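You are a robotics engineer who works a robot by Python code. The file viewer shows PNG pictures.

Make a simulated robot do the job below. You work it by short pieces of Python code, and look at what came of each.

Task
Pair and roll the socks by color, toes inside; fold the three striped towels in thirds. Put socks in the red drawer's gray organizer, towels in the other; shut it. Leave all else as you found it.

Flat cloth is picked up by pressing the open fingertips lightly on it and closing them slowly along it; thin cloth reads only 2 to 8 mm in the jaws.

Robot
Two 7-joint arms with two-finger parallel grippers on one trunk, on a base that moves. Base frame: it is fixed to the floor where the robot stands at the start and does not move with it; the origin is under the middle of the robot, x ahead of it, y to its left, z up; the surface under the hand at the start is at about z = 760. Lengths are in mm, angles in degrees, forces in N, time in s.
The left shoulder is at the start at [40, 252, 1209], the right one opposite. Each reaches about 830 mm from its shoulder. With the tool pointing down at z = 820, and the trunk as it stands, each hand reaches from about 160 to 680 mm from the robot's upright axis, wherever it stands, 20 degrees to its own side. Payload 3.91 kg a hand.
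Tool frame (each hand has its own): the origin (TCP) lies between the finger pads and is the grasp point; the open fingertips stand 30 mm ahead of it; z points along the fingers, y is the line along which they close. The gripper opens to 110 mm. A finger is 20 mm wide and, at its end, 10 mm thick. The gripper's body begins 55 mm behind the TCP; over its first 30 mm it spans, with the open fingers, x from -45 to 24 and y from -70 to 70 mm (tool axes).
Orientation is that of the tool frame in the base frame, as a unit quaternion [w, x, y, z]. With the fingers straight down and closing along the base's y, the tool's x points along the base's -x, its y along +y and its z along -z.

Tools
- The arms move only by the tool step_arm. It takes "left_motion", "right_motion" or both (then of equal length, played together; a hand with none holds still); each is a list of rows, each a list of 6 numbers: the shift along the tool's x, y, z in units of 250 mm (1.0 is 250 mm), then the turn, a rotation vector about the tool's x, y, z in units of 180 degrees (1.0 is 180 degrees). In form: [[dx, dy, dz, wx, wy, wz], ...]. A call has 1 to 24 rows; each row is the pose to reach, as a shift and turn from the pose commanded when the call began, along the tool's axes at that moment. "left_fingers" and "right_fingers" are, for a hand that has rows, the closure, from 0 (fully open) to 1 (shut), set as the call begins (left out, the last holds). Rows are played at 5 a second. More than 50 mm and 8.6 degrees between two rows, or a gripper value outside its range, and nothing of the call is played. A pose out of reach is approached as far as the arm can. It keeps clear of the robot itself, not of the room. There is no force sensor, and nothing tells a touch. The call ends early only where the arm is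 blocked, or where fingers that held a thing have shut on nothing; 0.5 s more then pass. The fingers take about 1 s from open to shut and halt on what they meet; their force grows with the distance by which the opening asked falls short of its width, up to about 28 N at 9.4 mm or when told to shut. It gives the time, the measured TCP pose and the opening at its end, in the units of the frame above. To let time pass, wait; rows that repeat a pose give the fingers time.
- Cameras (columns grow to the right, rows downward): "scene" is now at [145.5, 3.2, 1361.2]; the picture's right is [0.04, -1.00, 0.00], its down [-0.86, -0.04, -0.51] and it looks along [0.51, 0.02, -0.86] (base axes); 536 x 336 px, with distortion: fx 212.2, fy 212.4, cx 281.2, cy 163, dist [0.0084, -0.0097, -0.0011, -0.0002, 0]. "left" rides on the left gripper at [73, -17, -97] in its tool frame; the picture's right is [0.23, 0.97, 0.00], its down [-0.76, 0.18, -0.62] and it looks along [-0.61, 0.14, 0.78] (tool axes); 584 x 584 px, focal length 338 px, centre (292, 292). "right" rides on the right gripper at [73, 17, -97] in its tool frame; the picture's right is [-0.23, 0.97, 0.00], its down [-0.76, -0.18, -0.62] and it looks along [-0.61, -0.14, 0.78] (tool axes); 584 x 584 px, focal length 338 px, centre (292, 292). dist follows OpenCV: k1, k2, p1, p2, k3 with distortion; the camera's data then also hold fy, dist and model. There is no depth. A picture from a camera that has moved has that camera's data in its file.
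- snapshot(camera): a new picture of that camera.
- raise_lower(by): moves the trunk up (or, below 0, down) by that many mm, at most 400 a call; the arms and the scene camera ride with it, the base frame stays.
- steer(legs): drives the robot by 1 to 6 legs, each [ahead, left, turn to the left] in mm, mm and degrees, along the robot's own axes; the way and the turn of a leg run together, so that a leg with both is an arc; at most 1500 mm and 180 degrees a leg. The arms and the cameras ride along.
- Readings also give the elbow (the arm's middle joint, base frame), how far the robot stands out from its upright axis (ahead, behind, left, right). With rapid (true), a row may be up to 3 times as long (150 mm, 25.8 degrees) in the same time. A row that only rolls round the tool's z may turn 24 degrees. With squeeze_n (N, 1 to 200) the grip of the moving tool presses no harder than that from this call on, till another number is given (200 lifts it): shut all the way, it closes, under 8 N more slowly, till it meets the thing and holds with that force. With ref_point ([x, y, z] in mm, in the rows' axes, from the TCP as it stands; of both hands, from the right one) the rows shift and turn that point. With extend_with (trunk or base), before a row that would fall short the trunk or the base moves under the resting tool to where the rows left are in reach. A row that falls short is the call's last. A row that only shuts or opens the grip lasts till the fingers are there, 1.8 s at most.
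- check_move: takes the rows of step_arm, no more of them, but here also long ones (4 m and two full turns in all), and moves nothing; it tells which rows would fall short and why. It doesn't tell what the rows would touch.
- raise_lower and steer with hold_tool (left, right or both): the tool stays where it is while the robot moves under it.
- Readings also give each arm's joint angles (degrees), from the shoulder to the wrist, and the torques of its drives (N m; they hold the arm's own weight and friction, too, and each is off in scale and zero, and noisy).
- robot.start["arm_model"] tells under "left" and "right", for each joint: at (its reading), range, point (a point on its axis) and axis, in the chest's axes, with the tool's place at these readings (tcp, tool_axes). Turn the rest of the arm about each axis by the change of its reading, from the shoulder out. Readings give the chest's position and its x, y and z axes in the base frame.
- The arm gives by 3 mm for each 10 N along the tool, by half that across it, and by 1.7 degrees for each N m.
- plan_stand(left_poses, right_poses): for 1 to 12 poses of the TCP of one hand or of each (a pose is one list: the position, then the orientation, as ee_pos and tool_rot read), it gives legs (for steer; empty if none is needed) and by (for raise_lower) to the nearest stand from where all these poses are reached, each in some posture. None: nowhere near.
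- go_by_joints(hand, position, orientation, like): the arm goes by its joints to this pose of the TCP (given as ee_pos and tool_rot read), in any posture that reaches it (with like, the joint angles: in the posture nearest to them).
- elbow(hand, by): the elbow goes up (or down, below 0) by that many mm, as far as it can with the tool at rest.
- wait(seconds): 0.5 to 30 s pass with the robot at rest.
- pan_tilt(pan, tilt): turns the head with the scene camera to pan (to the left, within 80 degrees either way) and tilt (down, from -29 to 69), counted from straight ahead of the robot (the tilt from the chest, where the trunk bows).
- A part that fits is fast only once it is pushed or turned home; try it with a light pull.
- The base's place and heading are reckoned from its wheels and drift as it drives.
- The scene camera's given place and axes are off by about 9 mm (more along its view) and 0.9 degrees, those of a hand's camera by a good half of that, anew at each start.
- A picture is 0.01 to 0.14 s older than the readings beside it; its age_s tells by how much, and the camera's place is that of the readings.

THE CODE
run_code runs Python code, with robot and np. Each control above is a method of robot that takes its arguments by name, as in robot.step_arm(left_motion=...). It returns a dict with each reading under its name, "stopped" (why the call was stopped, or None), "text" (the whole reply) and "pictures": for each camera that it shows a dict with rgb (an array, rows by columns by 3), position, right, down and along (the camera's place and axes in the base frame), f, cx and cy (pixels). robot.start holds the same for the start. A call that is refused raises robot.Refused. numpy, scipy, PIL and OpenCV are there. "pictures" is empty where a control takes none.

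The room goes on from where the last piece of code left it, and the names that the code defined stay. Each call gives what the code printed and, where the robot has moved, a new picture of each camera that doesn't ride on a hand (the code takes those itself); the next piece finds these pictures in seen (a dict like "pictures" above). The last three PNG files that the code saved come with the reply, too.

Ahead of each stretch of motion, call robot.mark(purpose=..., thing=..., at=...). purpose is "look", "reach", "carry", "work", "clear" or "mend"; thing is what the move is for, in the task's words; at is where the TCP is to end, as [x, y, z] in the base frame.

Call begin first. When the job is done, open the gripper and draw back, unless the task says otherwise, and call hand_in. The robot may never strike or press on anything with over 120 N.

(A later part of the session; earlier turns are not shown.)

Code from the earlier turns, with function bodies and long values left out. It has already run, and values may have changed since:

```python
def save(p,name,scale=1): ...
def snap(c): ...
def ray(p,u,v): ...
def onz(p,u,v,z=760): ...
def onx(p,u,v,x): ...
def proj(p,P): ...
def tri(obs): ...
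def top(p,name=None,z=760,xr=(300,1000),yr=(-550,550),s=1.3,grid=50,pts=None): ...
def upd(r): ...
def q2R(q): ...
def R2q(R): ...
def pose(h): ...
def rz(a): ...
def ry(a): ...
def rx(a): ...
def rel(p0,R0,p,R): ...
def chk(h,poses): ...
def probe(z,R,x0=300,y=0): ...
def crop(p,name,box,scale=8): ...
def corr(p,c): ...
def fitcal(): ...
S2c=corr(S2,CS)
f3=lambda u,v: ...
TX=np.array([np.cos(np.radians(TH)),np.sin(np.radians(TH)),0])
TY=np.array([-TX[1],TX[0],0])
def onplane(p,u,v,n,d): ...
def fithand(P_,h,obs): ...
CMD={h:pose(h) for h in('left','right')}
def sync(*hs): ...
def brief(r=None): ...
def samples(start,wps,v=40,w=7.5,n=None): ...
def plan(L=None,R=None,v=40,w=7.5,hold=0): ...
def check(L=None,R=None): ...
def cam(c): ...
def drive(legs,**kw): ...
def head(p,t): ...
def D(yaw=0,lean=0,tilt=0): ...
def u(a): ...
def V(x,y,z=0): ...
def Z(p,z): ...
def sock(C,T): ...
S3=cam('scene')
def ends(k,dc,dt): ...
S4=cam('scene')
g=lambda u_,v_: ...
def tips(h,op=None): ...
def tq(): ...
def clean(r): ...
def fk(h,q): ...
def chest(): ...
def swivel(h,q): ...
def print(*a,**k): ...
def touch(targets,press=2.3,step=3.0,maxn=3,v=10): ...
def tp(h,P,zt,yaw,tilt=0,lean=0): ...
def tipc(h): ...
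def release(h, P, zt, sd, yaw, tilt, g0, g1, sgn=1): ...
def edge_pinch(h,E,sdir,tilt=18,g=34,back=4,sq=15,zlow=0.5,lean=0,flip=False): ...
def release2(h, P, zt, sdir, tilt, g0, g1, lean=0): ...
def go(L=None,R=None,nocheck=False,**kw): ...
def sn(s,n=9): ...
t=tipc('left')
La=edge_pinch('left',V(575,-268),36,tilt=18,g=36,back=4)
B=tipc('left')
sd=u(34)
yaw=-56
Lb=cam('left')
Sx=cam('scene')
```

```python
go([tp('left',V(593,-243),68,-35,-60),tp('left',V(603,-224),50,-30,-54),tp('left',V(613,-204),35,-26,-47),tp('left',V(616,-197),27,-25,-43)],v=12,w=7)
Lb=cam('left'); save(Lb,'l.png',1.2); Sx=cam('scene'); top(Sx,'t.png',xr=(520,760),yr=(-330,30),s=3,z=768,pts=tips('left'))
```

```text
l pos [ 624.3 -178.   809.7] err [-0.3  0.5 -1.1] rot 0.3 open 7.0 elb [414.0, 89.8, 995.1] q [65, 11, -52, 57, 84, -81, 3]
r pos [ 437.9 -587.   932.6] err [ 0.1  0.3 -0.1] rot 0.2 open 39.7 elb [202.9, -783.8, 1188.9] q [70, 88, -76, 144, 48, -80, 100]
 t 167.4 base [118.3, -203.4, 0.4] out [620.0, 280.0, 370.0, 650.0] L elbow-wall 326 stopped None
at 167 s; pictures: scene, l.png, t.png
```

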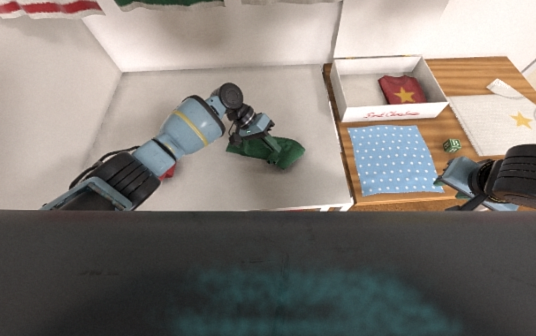

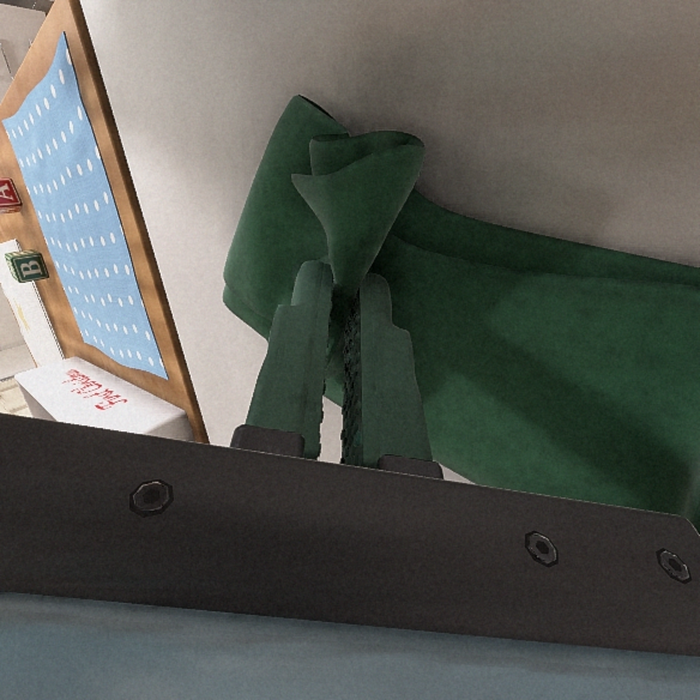

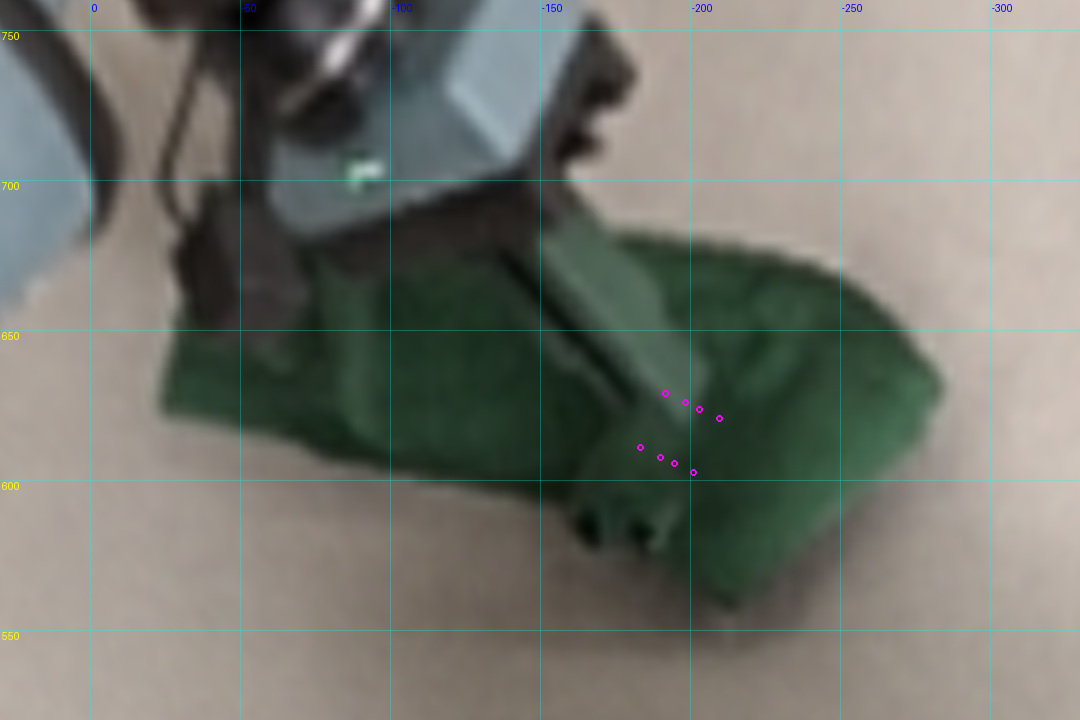

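```python
sd=u(65); P=V(616,-197); yaw=-25
P1,z1=release('left',P,27,sd,yaw,-43,7,56)
go([tp('left',P1+34*sd,z1+5,yaw,-40),tp('left',P1+38*sd,z1+28,yaw,-24),tp('left',P1+12*sd,64,-22,0)],v=20,w=8)
Lb=cam('left'); save(Lb,'l.png',1.3); top(Lb,'tl.png',xr=(520,760),yr=(-320,-40),s=3,z=777,pts=tips('left'))
```

```text
l pos [ 613.8 -201.6  856.1] err [0.3 0.8 0.2] rot 0.4 open 56.4 elb [449.0, 60.9, 1040.9] q [76, 6, -72, 76, 56, -94, 40]
r pos [ 438.  -587.   932.4] err [ 0.2  0.3 -0.3] rot 0.2 open 39.7 elb [202.9, -783.8, 1188.9] q [70, 88, -76, 144, 48, -80, 100]
 t 170.5 base [118.3, -203.4, 0.4] out [540.0, 280.0, 330.0, 650.0] L elbow-wall 357 stopped None
at 170 s; pictures: scene, l.png, tl.png
```

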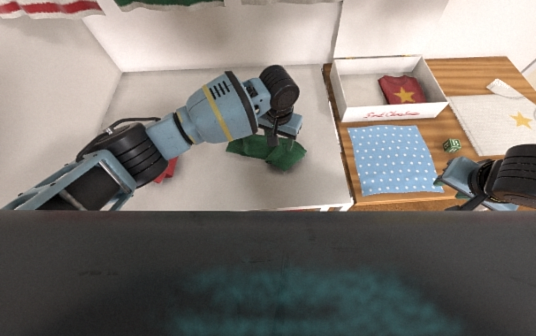

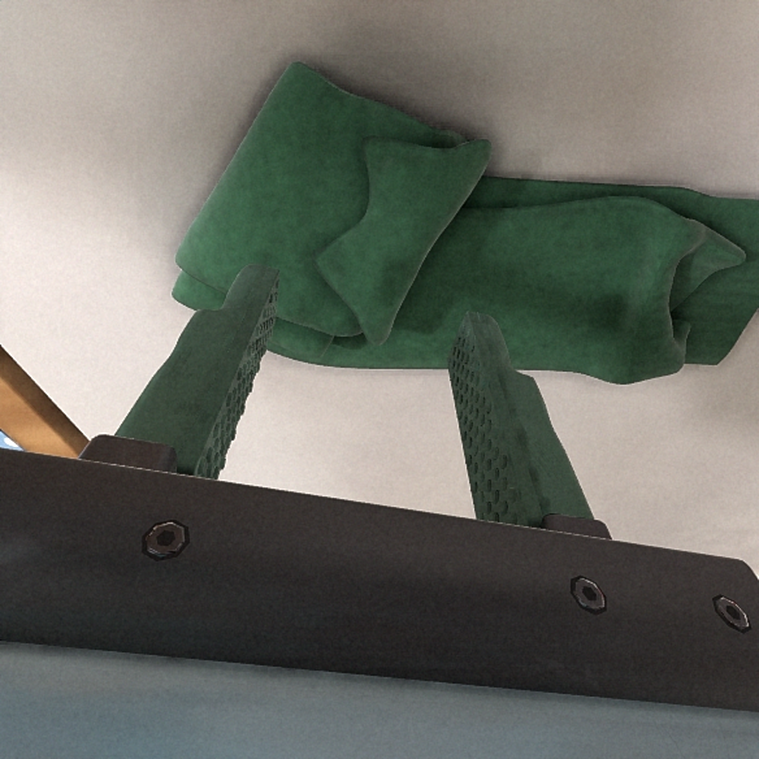

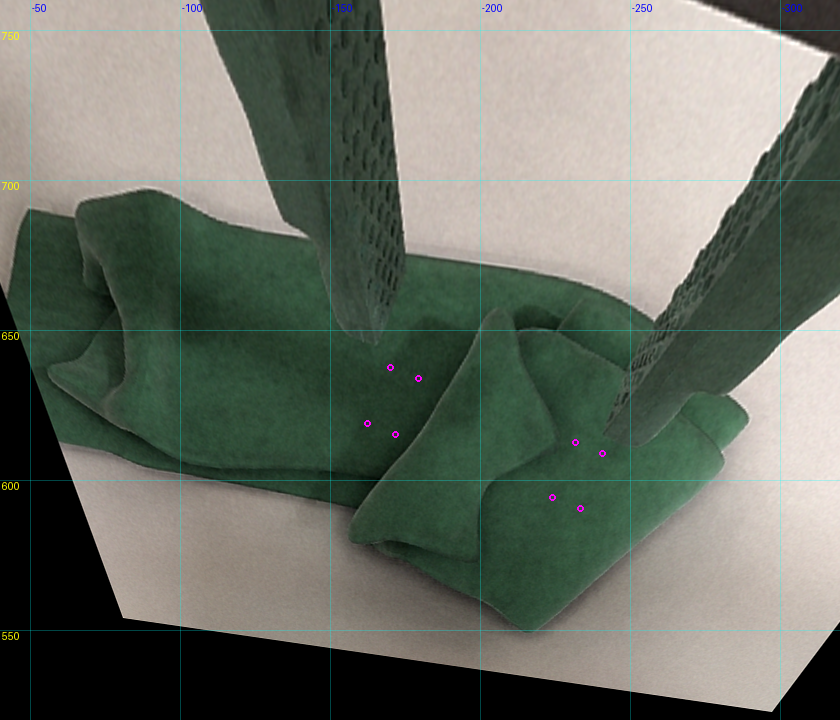

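```python
robot.mark(purpose='work',thing='tuck the green toes inside',at=[601,-201,805])
sd=u(56); yaw=-34; N=V(600,-203)
go([tp('left',N-16*sd,36,yaw,6)],lf=0,v=8,quiet=True,squeeze_n=15)
go([tp('left',N-15*sd,11,yaw,6)],v=10,quiet=True); print((pose('left')[0]-CMD['left'][0]).round(1))
La=cam('left'); save(La,'la.png',1.1)
go([tp('left',N+3*sd,12.5,yaw,6)],lf=36,v=9,hold=1)
Lb=cam('left'); save(Lb,'l.png',1.2)
```

```text
[-0.2 -0.3  1.2]
l pos [ 599.5 -204.1  805.6] err [-0.4 -1.   1.4] rot 0.8 open 36.2 elb [440.1, 49.9, 1025.9] q [74, 5, -79, 73, 50, -90, 31]
r pos [ 437.7 -586.9  932.5] err [-0.1  0.4 -0.2] rot 0.2 open 39.7 elb [202.9, -783.8, 1188.9] q [70, 88, -76, 144, 48, -80, 100]
 t 174.2 base [118.3, -203.4, 0.4] out [530.0, 280.0, 320.0, 650.0] L elbow-wall 367 stopped None
at 174 s; pictures: scene, la.png, l.png
```

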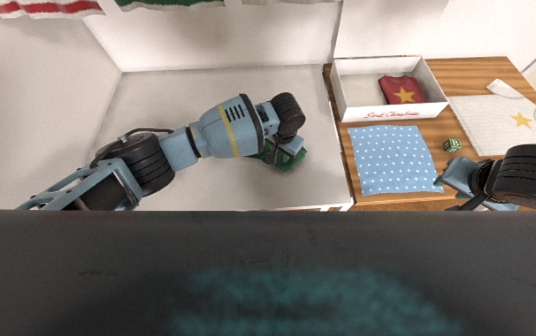

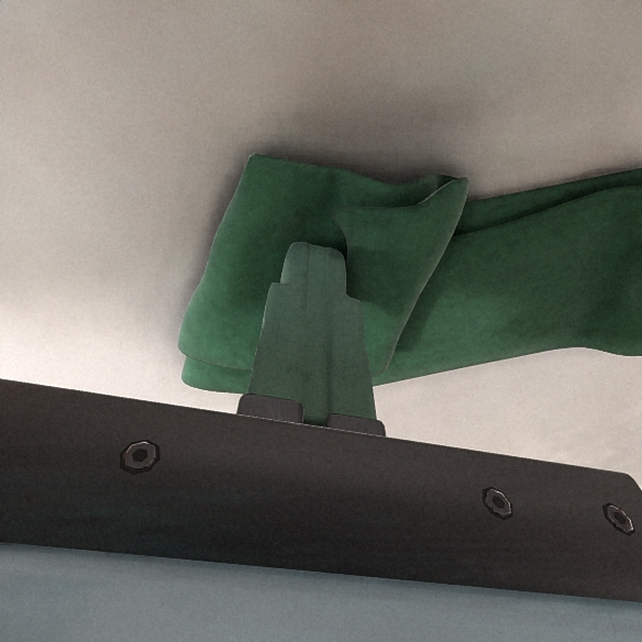

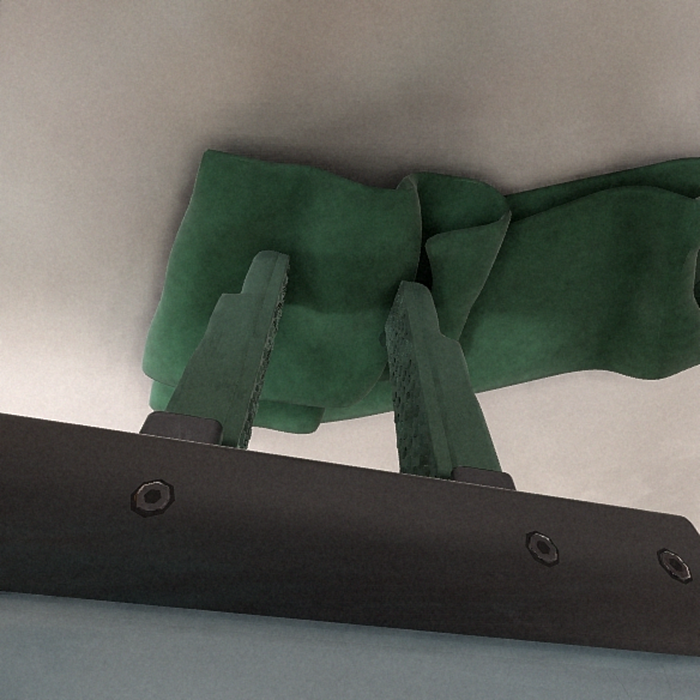

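```python
go([tp('left',N+23*sd,10.5,yaw,-2)],lf=76,v=9,hold=1)
Lb=cam('left'); save(Lb,'l.png',1.2)
```

```text
l pos [ 613.7 -183.4  802.7] err [ 0.3 -0.3  0.3] rot 0.8 open 76.3 elb [437.1, 73.9, 1023.1] q [73, 8, -74, 72, 56, -86, 24]
r pos [ 437.8 -586.9  932.6] err [ 0.   0.4 -0.1] rot 0.2 open 39.7 elb [202.9, -783.8, 1188.9] q [70, 88, -76, 144, 48, -80, 100]
 t 177.8 base [118.3, -203.4, 0.4] out [550.0, 280.0, 350.0, 650.0] L elbow-wall 343 stopped None
at 178 s; pictures: scene, l.png
```

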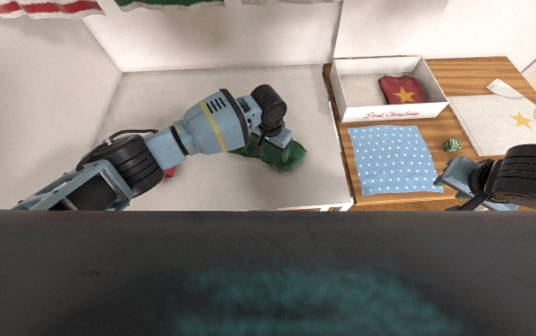

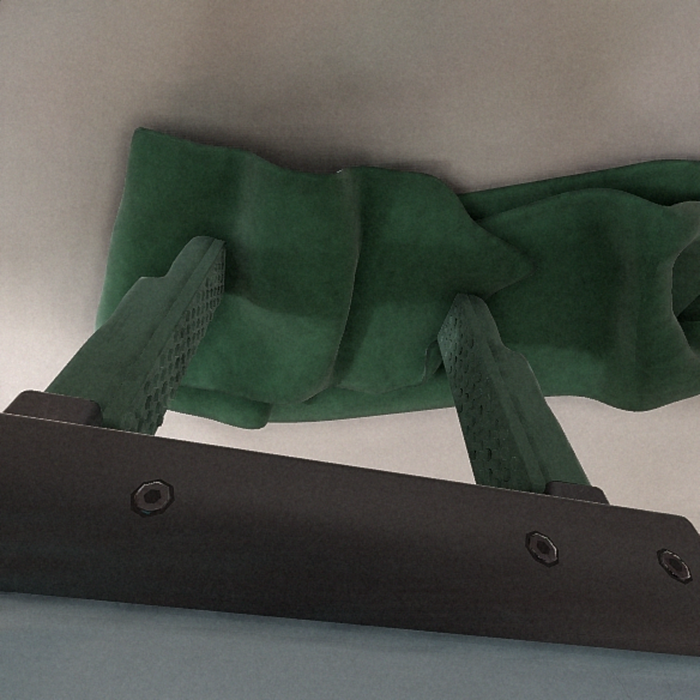

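```python
go([tp('left',N+23*sd,24,yaw,0)],v=15,quiet=True)
go([tp('left',N+9*sd,24,yaw,0)],lf=34,v=6,quiet=True)
go([tp('left',N+9*sd,12,yaw,0)],v=10,quiet=True)
go([tp('left',N+9*sd,12,yaw,0)],lf=0,hold=2,squeeze_n=15)
La=cam('left'); save(La,'la.png',1.)
go([tp('left',N-8*sd,40,yaw,-4),tp('left',N-20*sd,60,yaw,-25),tp('left',N-16*sd,64,yaw,-52,3)],v=15,w=8)
Lb=cam('left'); save(Lb,'l.png',1.2)
```

```text
l pos [ 604.8 -195.7  804. ] err [-0.2 -0.2  0.1] rot 0.6 open 6.2 elb [439.0, 64.8, 1025.1] q [73, 7, -76, 73, 55, -87, 28]
r pos [ 437.8 -587.   932.6] err [ 0.   0.3 -0.1] rot 0.2 open 39.7 elb [202.9, -783.8, 1188.9] q [70, 88, -76, 144, 48, -80, 100]
 t 182.4 base [118.3, -203.4, 0.4] out [540.0, 280.0, 340.0, 650.0] L elbow-wall 353 stopped None
l pos [ 603.5 -195.1  843.5] err [ 0.5  0.7 -0.8] rot 0.7 open 5.9 elb [413.1, 87.0, 993.1] q [64, 10, -50, 59, 92, -86, -2]
r pos [ 437.9 -587.   932.7] err [0.1 0.3 0. ] rot 0.2 open 39.7 elb [202.9, -783.8, 1188.9] q [70, 88, -76, 144, 48, -80, 100]
 t 184.9 base [118.3, -203.4, 0.4] out [620.0, 280.0, 370.0, 650.0] L elbow-wall 328 stopped None
at 185 s; pictures: scene, la.png, l.png
```

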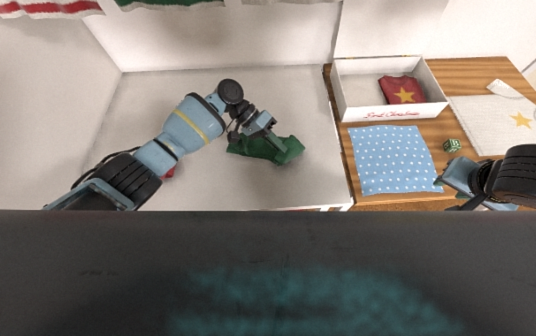

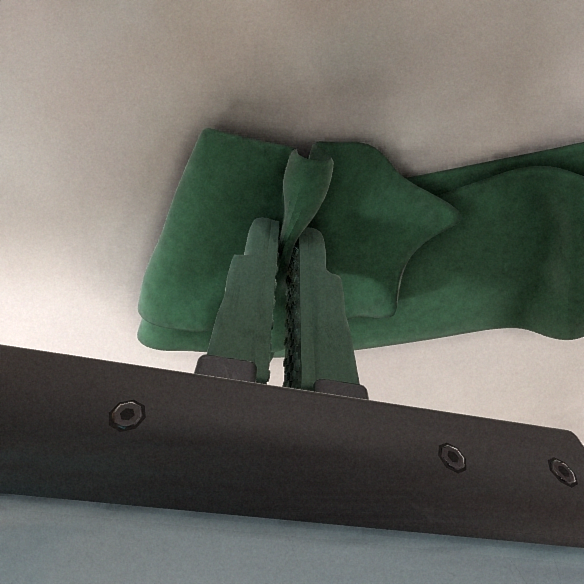

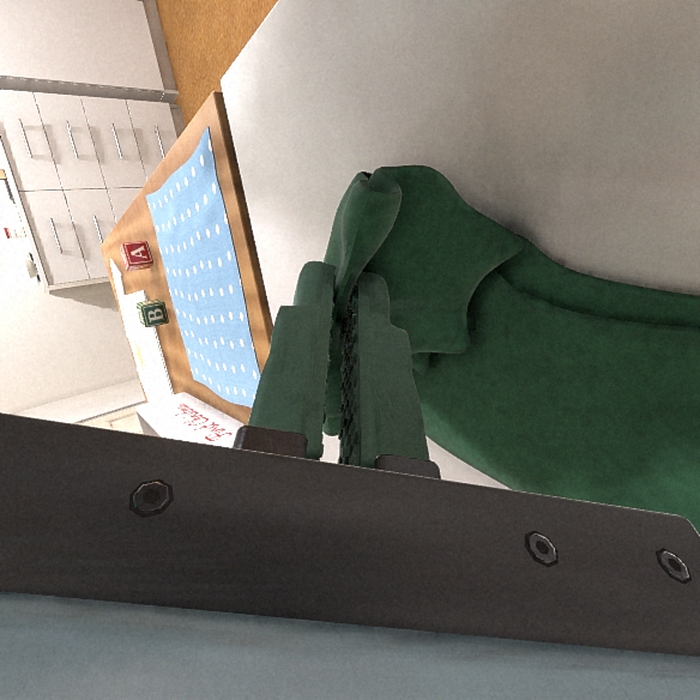

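```python
go([tp('left',N-34*sd,68,yaw+3,-70,3)],v=12,w=7,quiet=True)
La=cam('left'); save(La,'la.png',1.1)
go([tp('left',N-26*sd,56,yaw+3,-68,3),tp('left',N-10*sd,43,yaw+4,-58,3),tp('left',N+6*sd,31,yaw+5,-48,3)],v=10,w=7)
Lb=cam('left'); save(Lb,'l.png',1.2)
```

```text
l pos [ 612.7 -178.3  812.3] err [-0.1 -0.5 -0.6] rot 0.3 open 5.8 elb [406.1, 100.1, 987.8] q [63, 12, -52, 59, 89, -80, -1]
r pos [ 437.9 -587.1  932.5] err [ 0.1  0.2 -0.2] rot 0.2 open 39.7 elb [203.1, -784.2, 1188.1] q [70, 88, -76, 144, 48, -80, 100]
 t 187.7 base [118.3, -203.4, 0.4] out [610.0, 280.0, 380.0, 650.0] L elbow-wall 315 stopped None
at 188 s; pictures: scene, la.png, l.png
```

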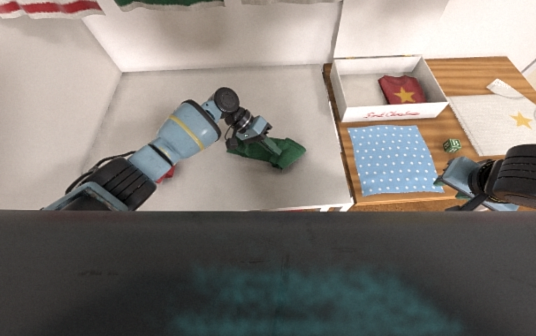

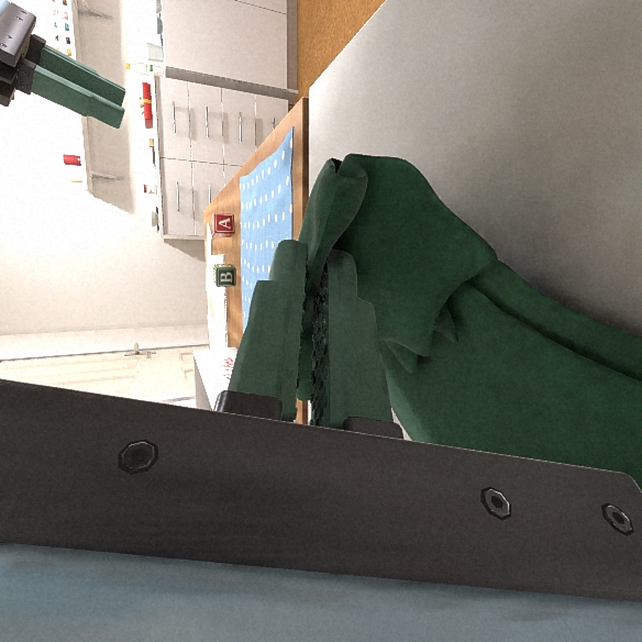

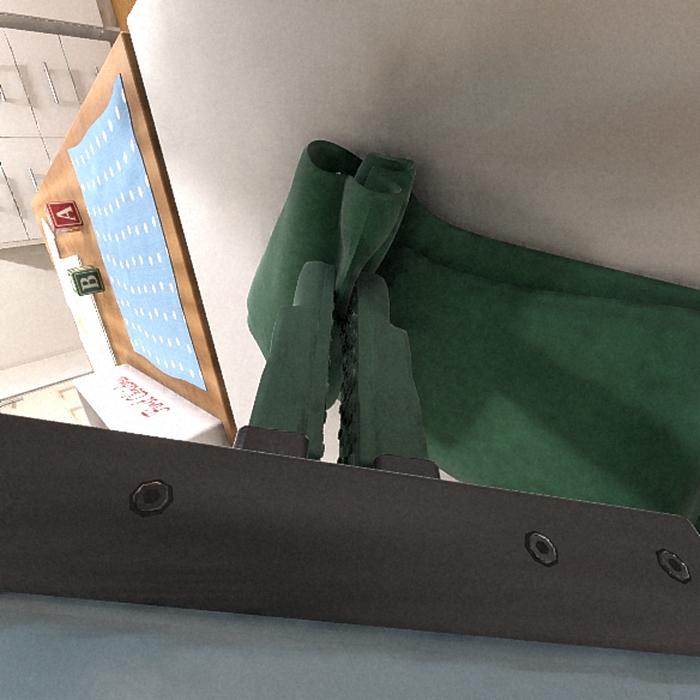

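```python
P=N+9*sd
go([tp('left',P,27,-29,-22)],v=10,w=8,quiet=True)
P1,z1=release2('left',P,27,61,-22,6,50)
go([tp('left',P1+8*sd,z1+22,-29,-12),tp('left',N-18*sd,66,-32,0)],v=20,w=8)
Lb=cam('left'); save(Lb,'l.png',1.3); top(Lb,'tl.png',xr=(520,760),yr=(-320,-40),s=3,z=777,pts=tips('left'))
```

```text
l pos [ 589.8 -217.2  857.9] err [-0.1  0.7 -0. ] rot 0.5 open 49.7 elb [449.0, 58.1, 1039.8] q [76, 6, -74, 80, 57, -94, 36]
r pos [ 438.  -587.   932.5] err [ 0.2  0.3 -0.2] rot 0.2 open 39.7 elb [203.1, -783.9, 1189.0] q [70, 88, -76, 144, 48, -80, 100]
 t 191.7 base [118.3, -203.4, 0.4] out [520.0, 280.0, 320.0, 650.0] L elbow-wall 360 stopped None
at 192 s; pictures: scene, l.png, tl.png
```

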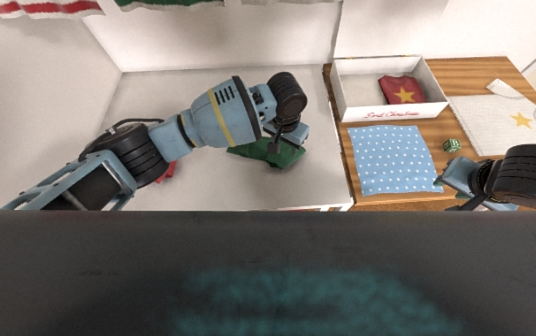

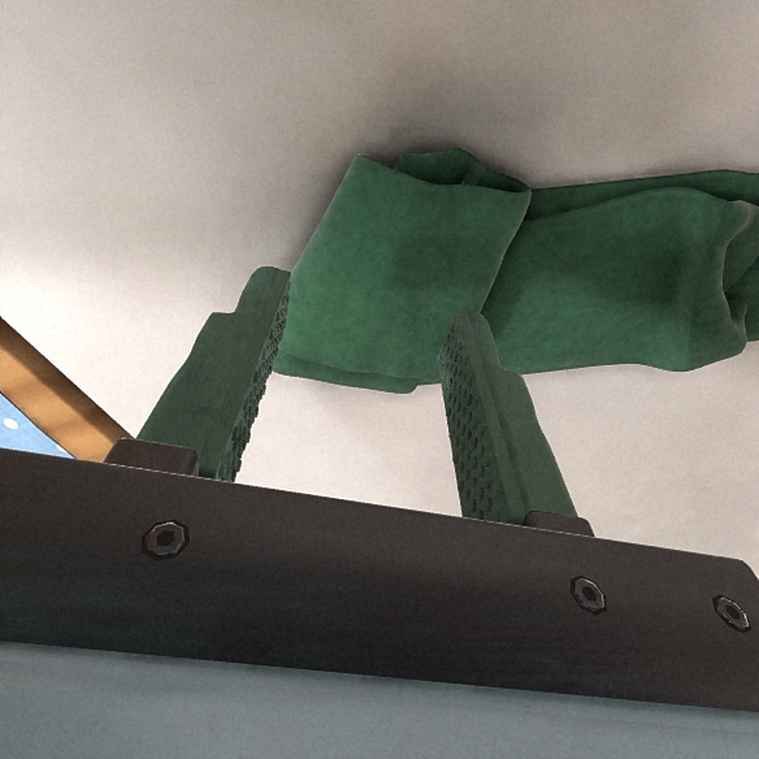

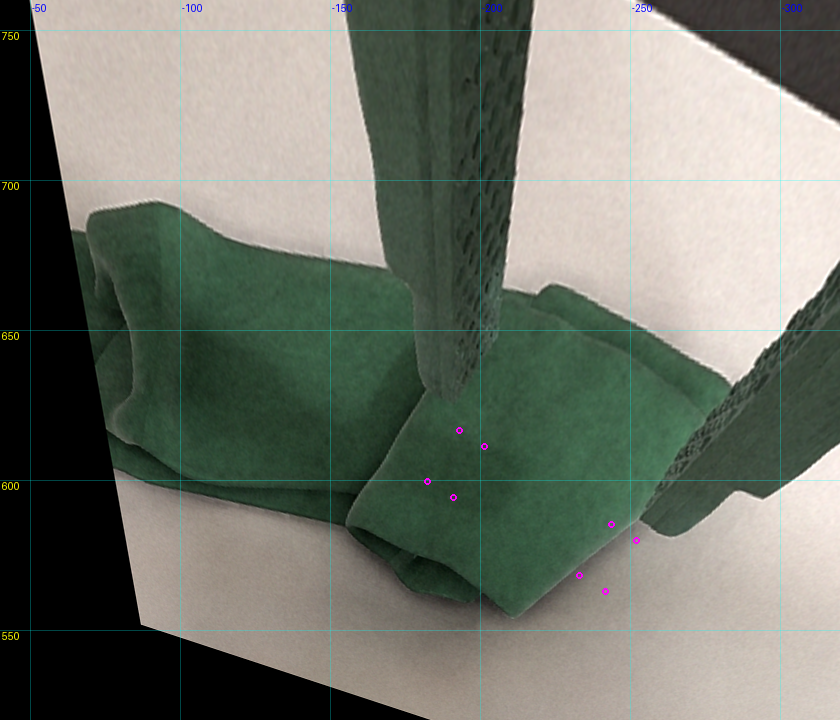

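```python
robot.mark(purpose='work',thing='smooth the green cuffs',at=[648,-80,798])
sd=u(78); yaw=-12; Q=V(639,-122)
go([tp('left',V(625,-150),48,-18,2),tp('left',Q,24,yaw,4)],lf=0,v=22,quiet=True)
go([tp('left',Q,4,yaw,4)],v=10,quiet=True); print((pose('left')[0]-CMD['left'][0]).round(1))
go([tp('left',Q+40*sd,6,yaw,3)],lf=80,v=10,hold=1,quiet=True); print((pose('left')[0]-CMD['left'][0]).round(1))
La=cam('left'); save(La,'la.png',1.1)
robot.mark(purpose='reach',thing='green sock bundle',at=[598,-238,800])
go([tp('left',Q+36*sd,40,yaw,3),tp('left',V(610,-200),62,-35,10)],v=30)
Lb=cam('left'); Sx=cam('scene'); top(Lb,'tl.png',xr=(520,760),yr=(-320,0),s=3,z=772,pts=tips('left'))
```

```text
[ 0.3 -0.4  0.6]
[ 0.3 -1.3  0.4]
l pos [ 607.2 -203.8  852.4] err [ 0.2  0.5 -1. ] rot 0.3 open 79.8 elb [453.9, 48.0, 1048.9] q [79, 4, -79, 77, 51, -96, 34]
r pos [ 437.9 -586.7  932.5] err [ 0.1  0.6 -0.2] rot 0.2 open 39.7 elb [203.0, -783.9, 1188.0] q [70, 88, -76, 144, 48, -80, 100]
 t 197.6 base [118.3, -203.4, 0.4] out [530.0, 280.0, 320.0, 650.0] L elbow-wall 370 stopped None
at 198 s; pictures: scene, la.png, tl.png
```

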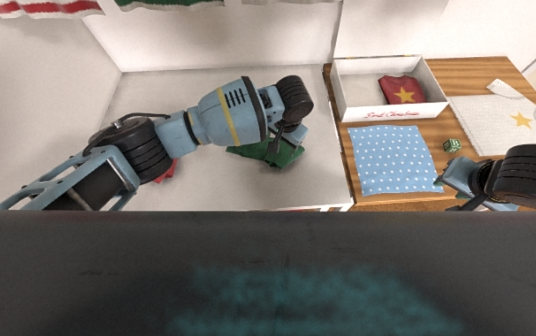

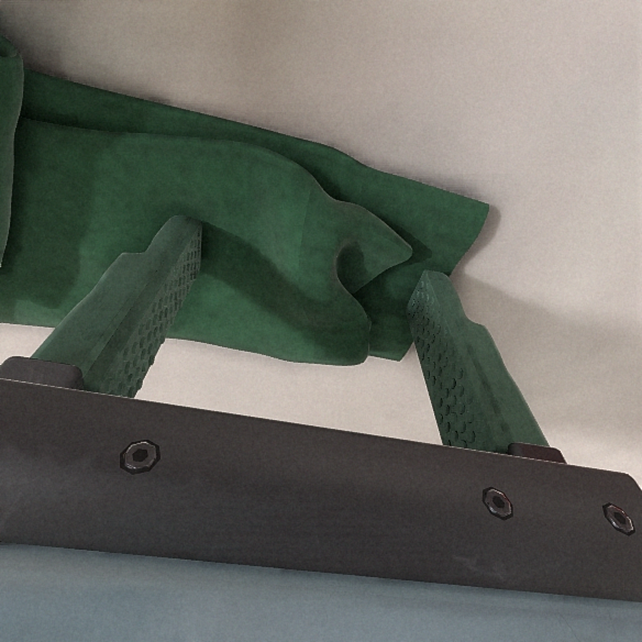

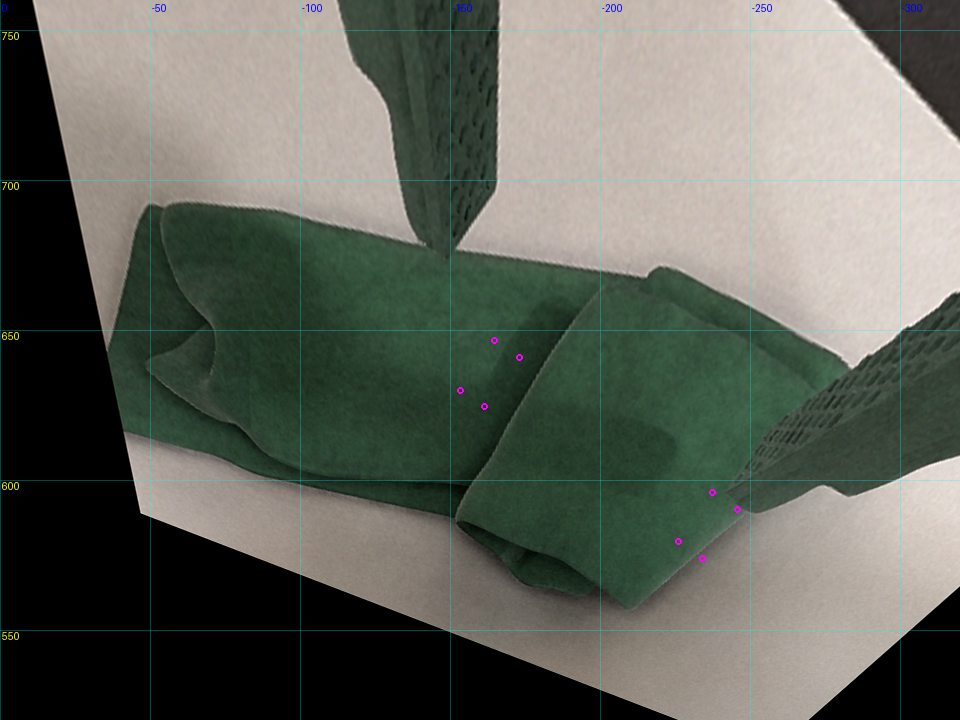

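```python
robot.mark(purpose='work',thing='roll the green socks',at=[645,-100,815])
La=edge_pinch('left',V(594,-252),50,tilt=18,g=44,back=5); save(La,'la.png',1.)
go([tp('left',V(612,-220),36,-34,8),tp('left',V(618,-204),60,-24,-15),tp('left',V(621,-194),70,-16,-56)],v=16,w=8)
Lb=cam('left'); save(Lb,'lb.png',1.)
go([tp('left',V(628,-166),55,-10,-55),tp('left',V(637,-138),38,-6,-47),tp('left',V(640,-126),31,-5,-43)],v=12,w=8)
Lb=cam('left'); save(Lb,'lc.png',1.1)
```

```text
down err [-0.3 -0.1 -0.1]
l pos [ 601.2 -243.8  799.3] err [0.4 0.  1.6] rot 0.2 open 10.2 elb [442.0, -10.1, 1038.8] q [77, -6, -88, 64, 44, -91, 32]
r pos [ 437.7 -586.9  932.3] err [-0.1  0.4 -0.4] rot 0.2 open 39.7 elb [202.9, -783.9, 1188.0] q [70, 88, -76, 144, 48, -80, 100]
 t 201.6 base [118.3, -203.4, 0.4] out [520.0, 280.0, 310.0, 650.0] L elbow-wall 427 stopped None
l pos [ 627.8 -169.4  848. ] err [-0.1  0.7 -0.7] rot 0.7 open 8.3 elb [394.0, 118.0, 980.1] q [60, 15, -45, 64, 93, -78, 7]
r pos [ 437.8 -586.9  932.6] err [ 0.   0.4 -0.1] rot 0.2 open 39.7 elb [203.1, -784.1, 1188.8] q [70, 88, -76, 144, 48, -80, 100]
 t 204.9 base [118.3, -203.4, 0.4] out [600.0, 280.0, 400.0, 650.0] L elbow-wall 296 stopped None
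l pos [ 641.7 -105.6  814. ] err [-0.1  0.  -0.8] rot 0.5 open 8.3 elb [380.1, 161.9, 983.0] q [59, 23, -48, 70, 84, -72, 18]
r pos [ 437.8 -586.9  932.5] err [ 0.   0.4 -0.2] rot 0.2 open 39.7 elb [203.1, -784.1, 1188.8] q [70, 88, -76, 144, 48, -80, 100]
 t 207.3 base [118.3, -203.4, 0.4] out [580.0, 280.0, 440.0, 650.0] L elbow-wall 251 stopped None
at 207 s; pictures: scene, la.png, lb.png, lc.png
```

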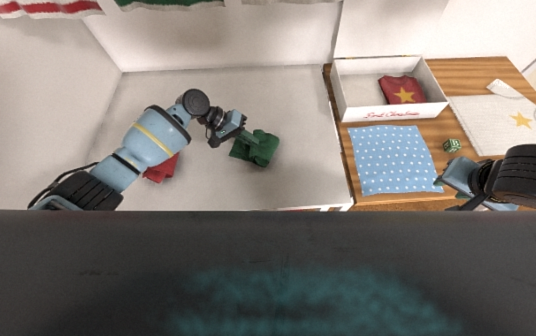

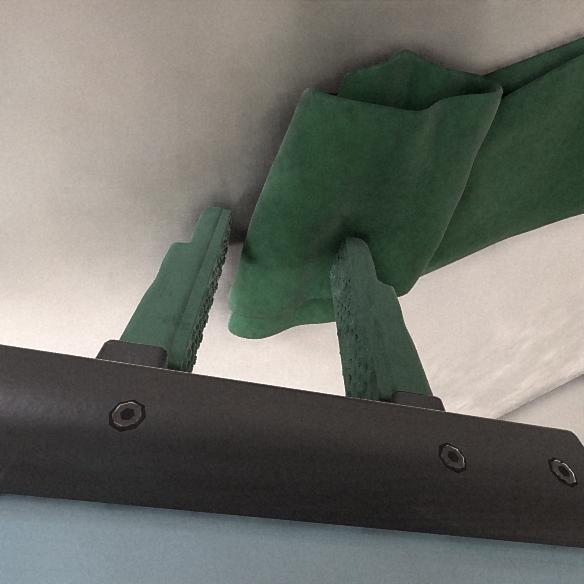

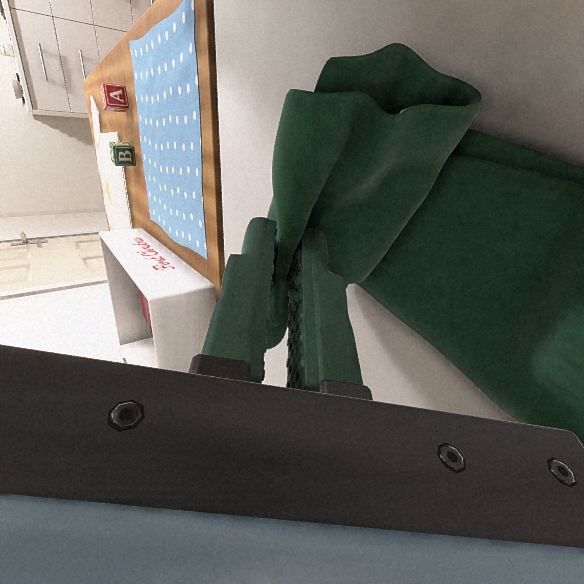

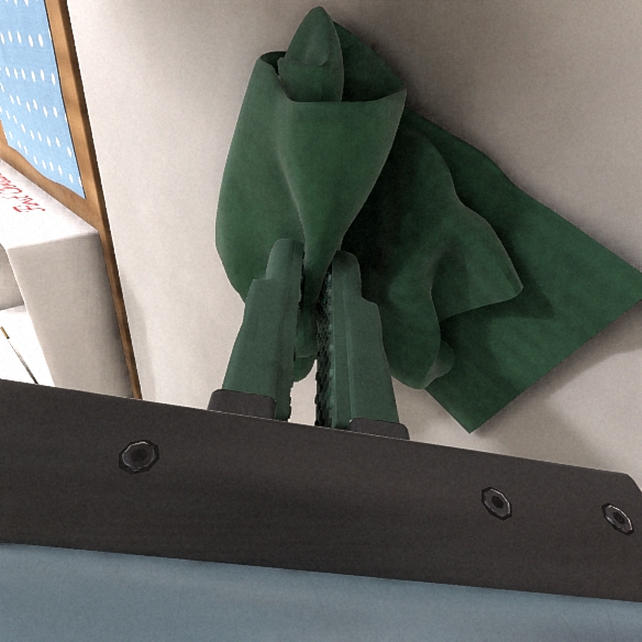

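```python
P=V(640,-124); sd=u(84)
go([tp('left',P,29,-6,-21)],v=10,w=8,quiet=True)
P1,z1=release2('left',P,29,84,-21,8,52)
go([tp('left',P1+5*sd,z1+24,-8,-12),tp('left',V(630,-155),70,-16,0)],v=20,w=8)
Lb=cam('left'); save(Lb,'l.png',1.3); top(Lb,'tl.png',xr=(530,760),yr=(-260,20),s=3,z=778,pts=tips('left'))
```

```text
l pos [ 629.8 -154.6  860.8] err [-0.2  0.4 -1.1] rot 0.4 open 51.7 elb [447.1, 95.0, 1043.1] q [76, 12, -70, 78, 57, -94, 42]
r pos [ 437.9 -586.8  932.4] err [ 0.1  0.5 -0.3] rot 0.2 open 39.7 elb [203.1, -784.1, 1188.8] q [70, 88, -76, 144, 48, -80, 100]
 t 210.9 base [118.3, -203.4, 0.4] out [560.0, 280.0, 370.0, 650.0] L elbow-wall 323 stopped None
at 211 s; pictures: scene, l.png, tl.png
```

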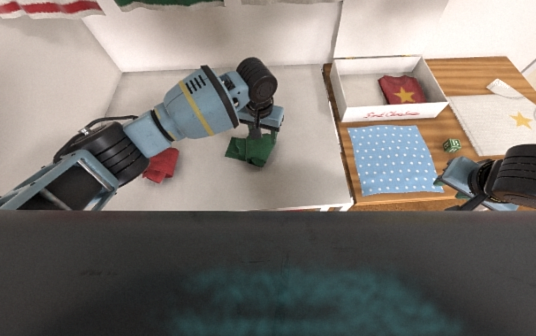

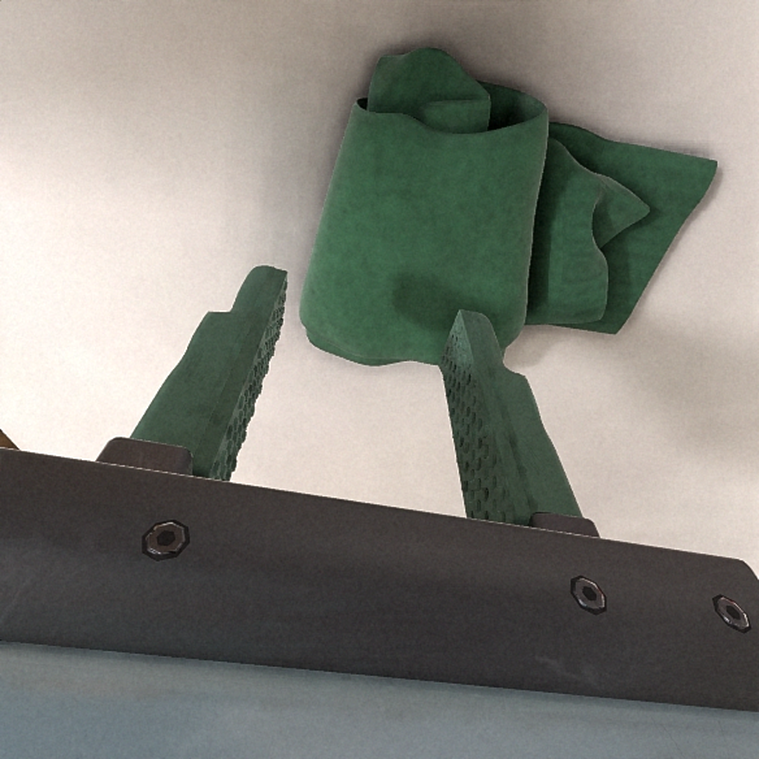

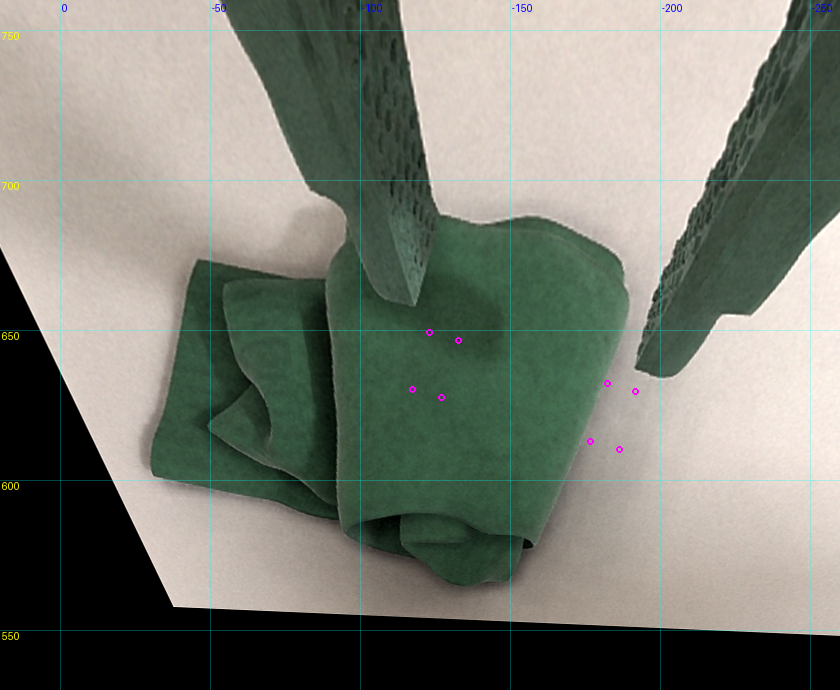

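```python
crop(S3,'c0.png',(0,110,180,235),7); crop(S3,'c1.png',(155,110,305,235),8); crop(S3,'c2.png',(295,110,455,235),8)
```

```text
at 211 s; pictures: c0.png, c1.png, c2.png
```

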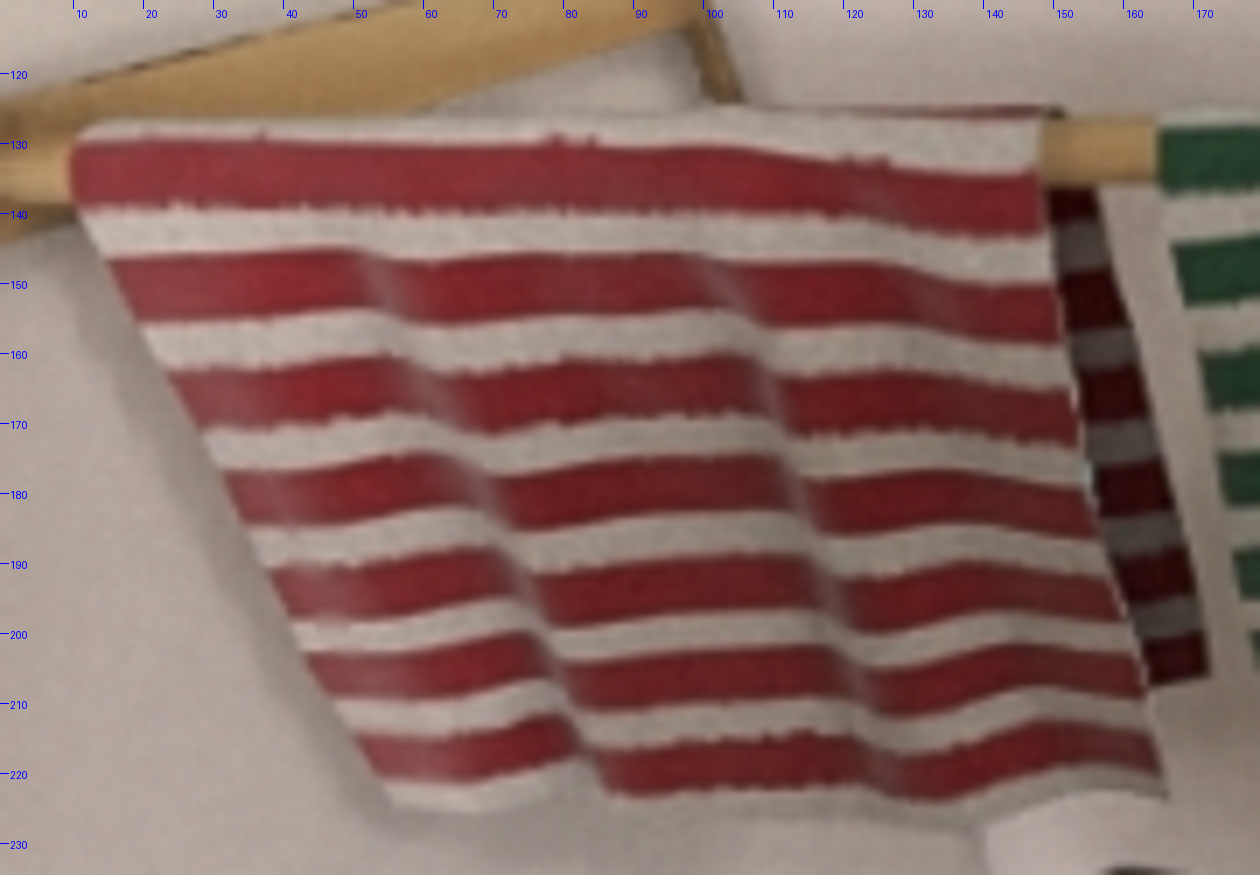

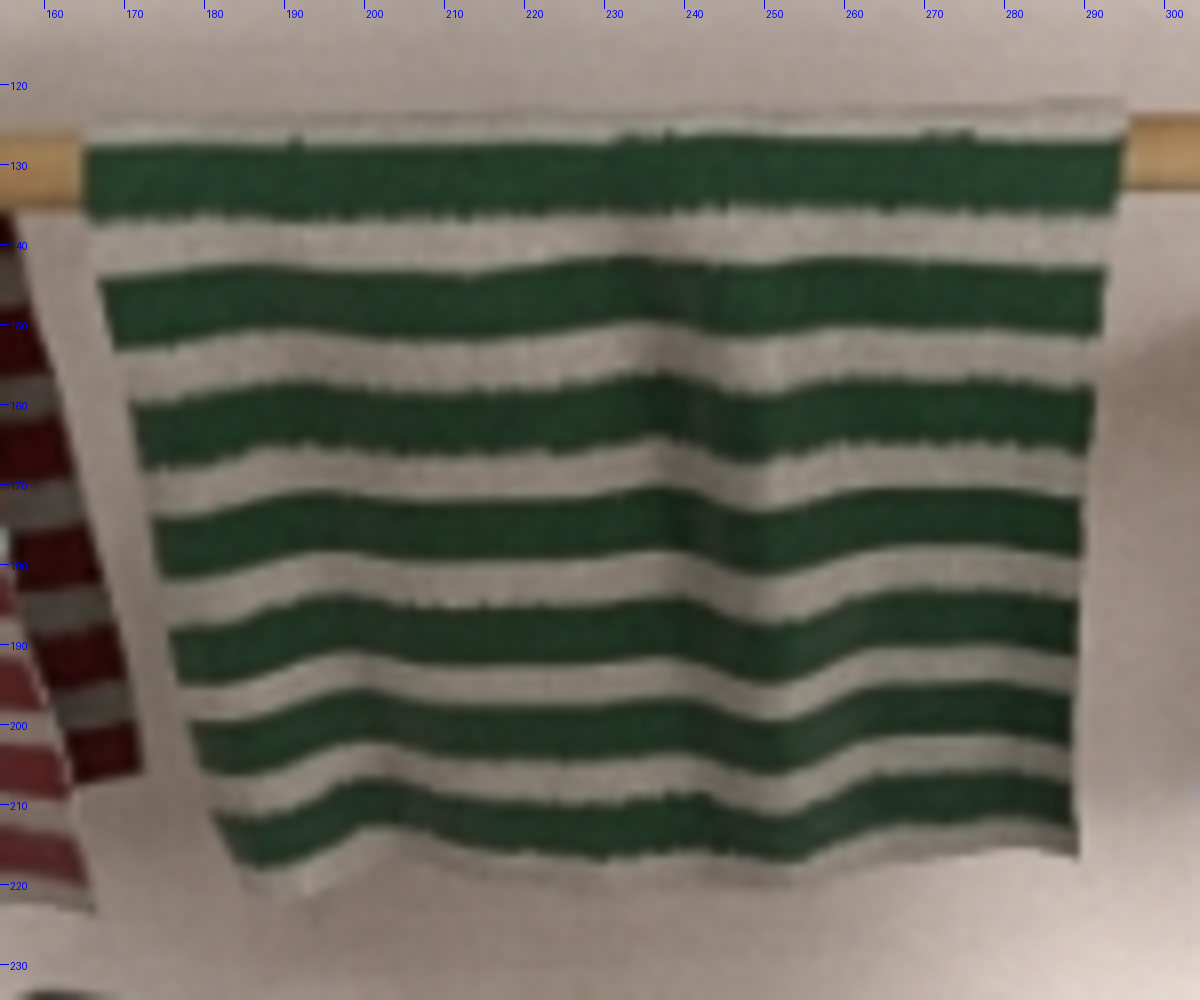

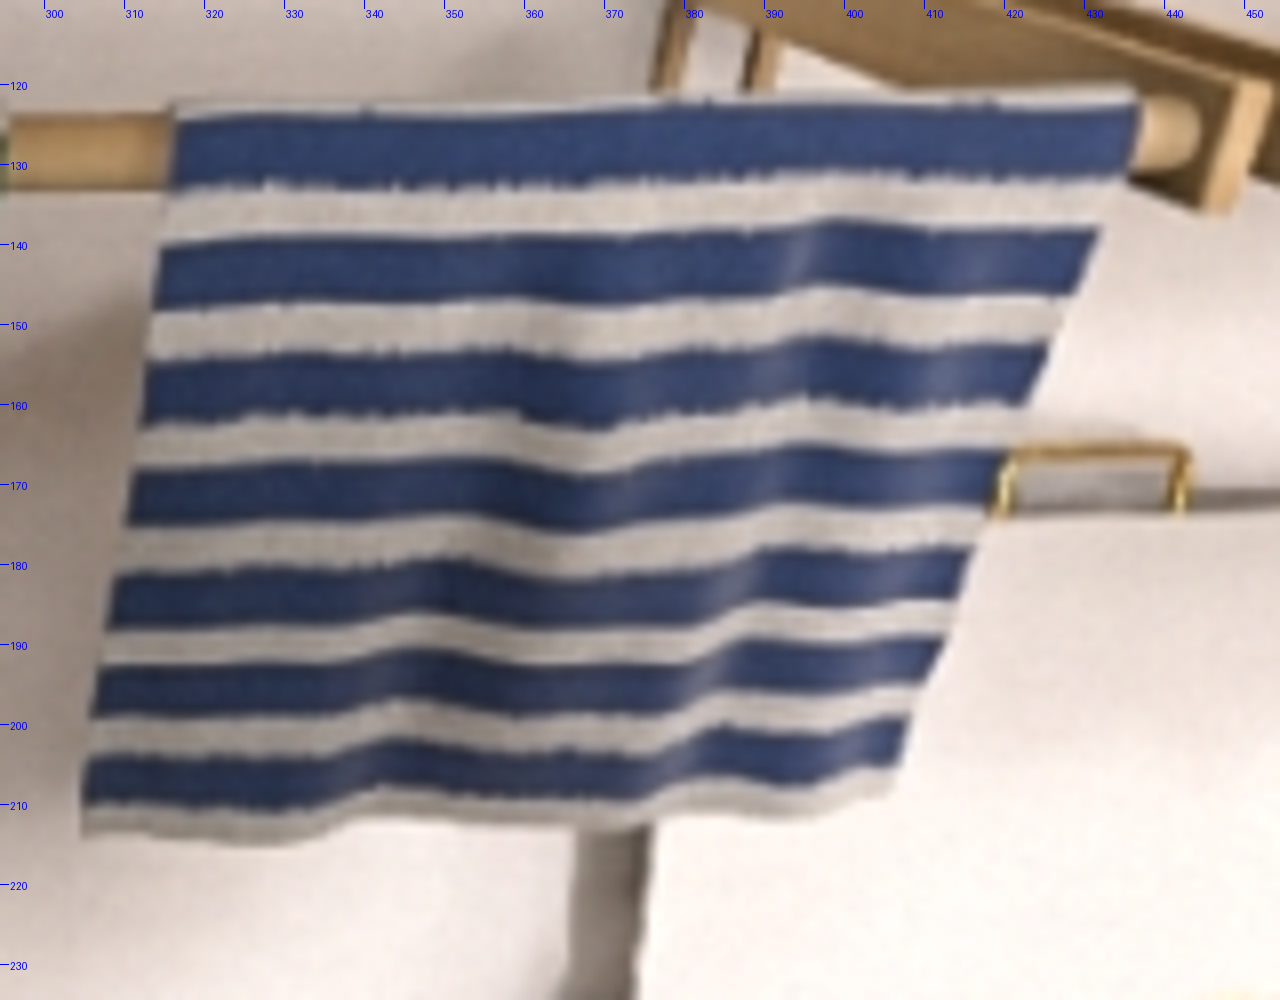

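```python
TW={}
for n,a_,b_ in [('r tl',(128,107),(9.7,134)),('r tr',(216,107),(148,131)),('r bl',(144.3,169.6),(54.5,221)),('r br',(219.5,170),(165.5,220)),('r back br',(223,161.2),(172,205.8)),
  ('g tl',(226.7,107),(164.7,131.5)),('g tr',(308.6,106),(295,130)),('g bl',(231,164.3),(181,211.3)),('g br',(303.3,165),(289,213.3)),
  ('b tl',(322.7,105.5),(316.2,128.5)),('b tr',(400,104.5),(437,127)),('b bl',(313.6,164),(304.6,210)),('b br',(383.8,161.7),(406.5,205.5))]:
    P,e=tri([(S2c,*a_),(S3,*b_)]); TW[n]=P; print(n,P.round(),'T',round(P@TX),round(P@TY),e)
crop(S4,'c0.png',(0,0,300,70),5); crop(S4,'c1.png',(230,0,470,70),6)
```

```text
r tl [ 755.  406. 1310.] T 782 349 [1.1, 1.1]
r tr [ 775.  174. 1309.] T 785 117 [0.4, 0.4]
r bl [ 757.  414. 1120.] T 785 358 [1.2, 1.2]
r br [ 771.  187. 1112.] T 783 130 [0.2, 0.2]
r back br [ 794.  179. 1133.] T 805 121 [0.1, 0.1]
g tl [ 773.  144. 1309.] T 781 87 [0.1, 0.1]
g tr [ 785.  -87. 1310.] T 776 -144 [0.5, 0.5]
g bl [ 775.  151. 1132.] T 784 93 [1.1, 1.1]
g br [ 777.  -79. 1128.] T 769 -136 [0.1, 0.1]
b tl [ 790. -127. 1311.] T 779 -184 [0.6, 0.6]
b tr [ 803. -355. 1311.] T 774 -413 [0.3, 0.3]
b bl [ 795. -115. 1123.] T 784 -173 [0.0, 0.0]
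b br [ 816. -353. 1122.] T 788 -412 [0.4, 0.4]
at 211 s; pictures: c0.png, c1.png
```

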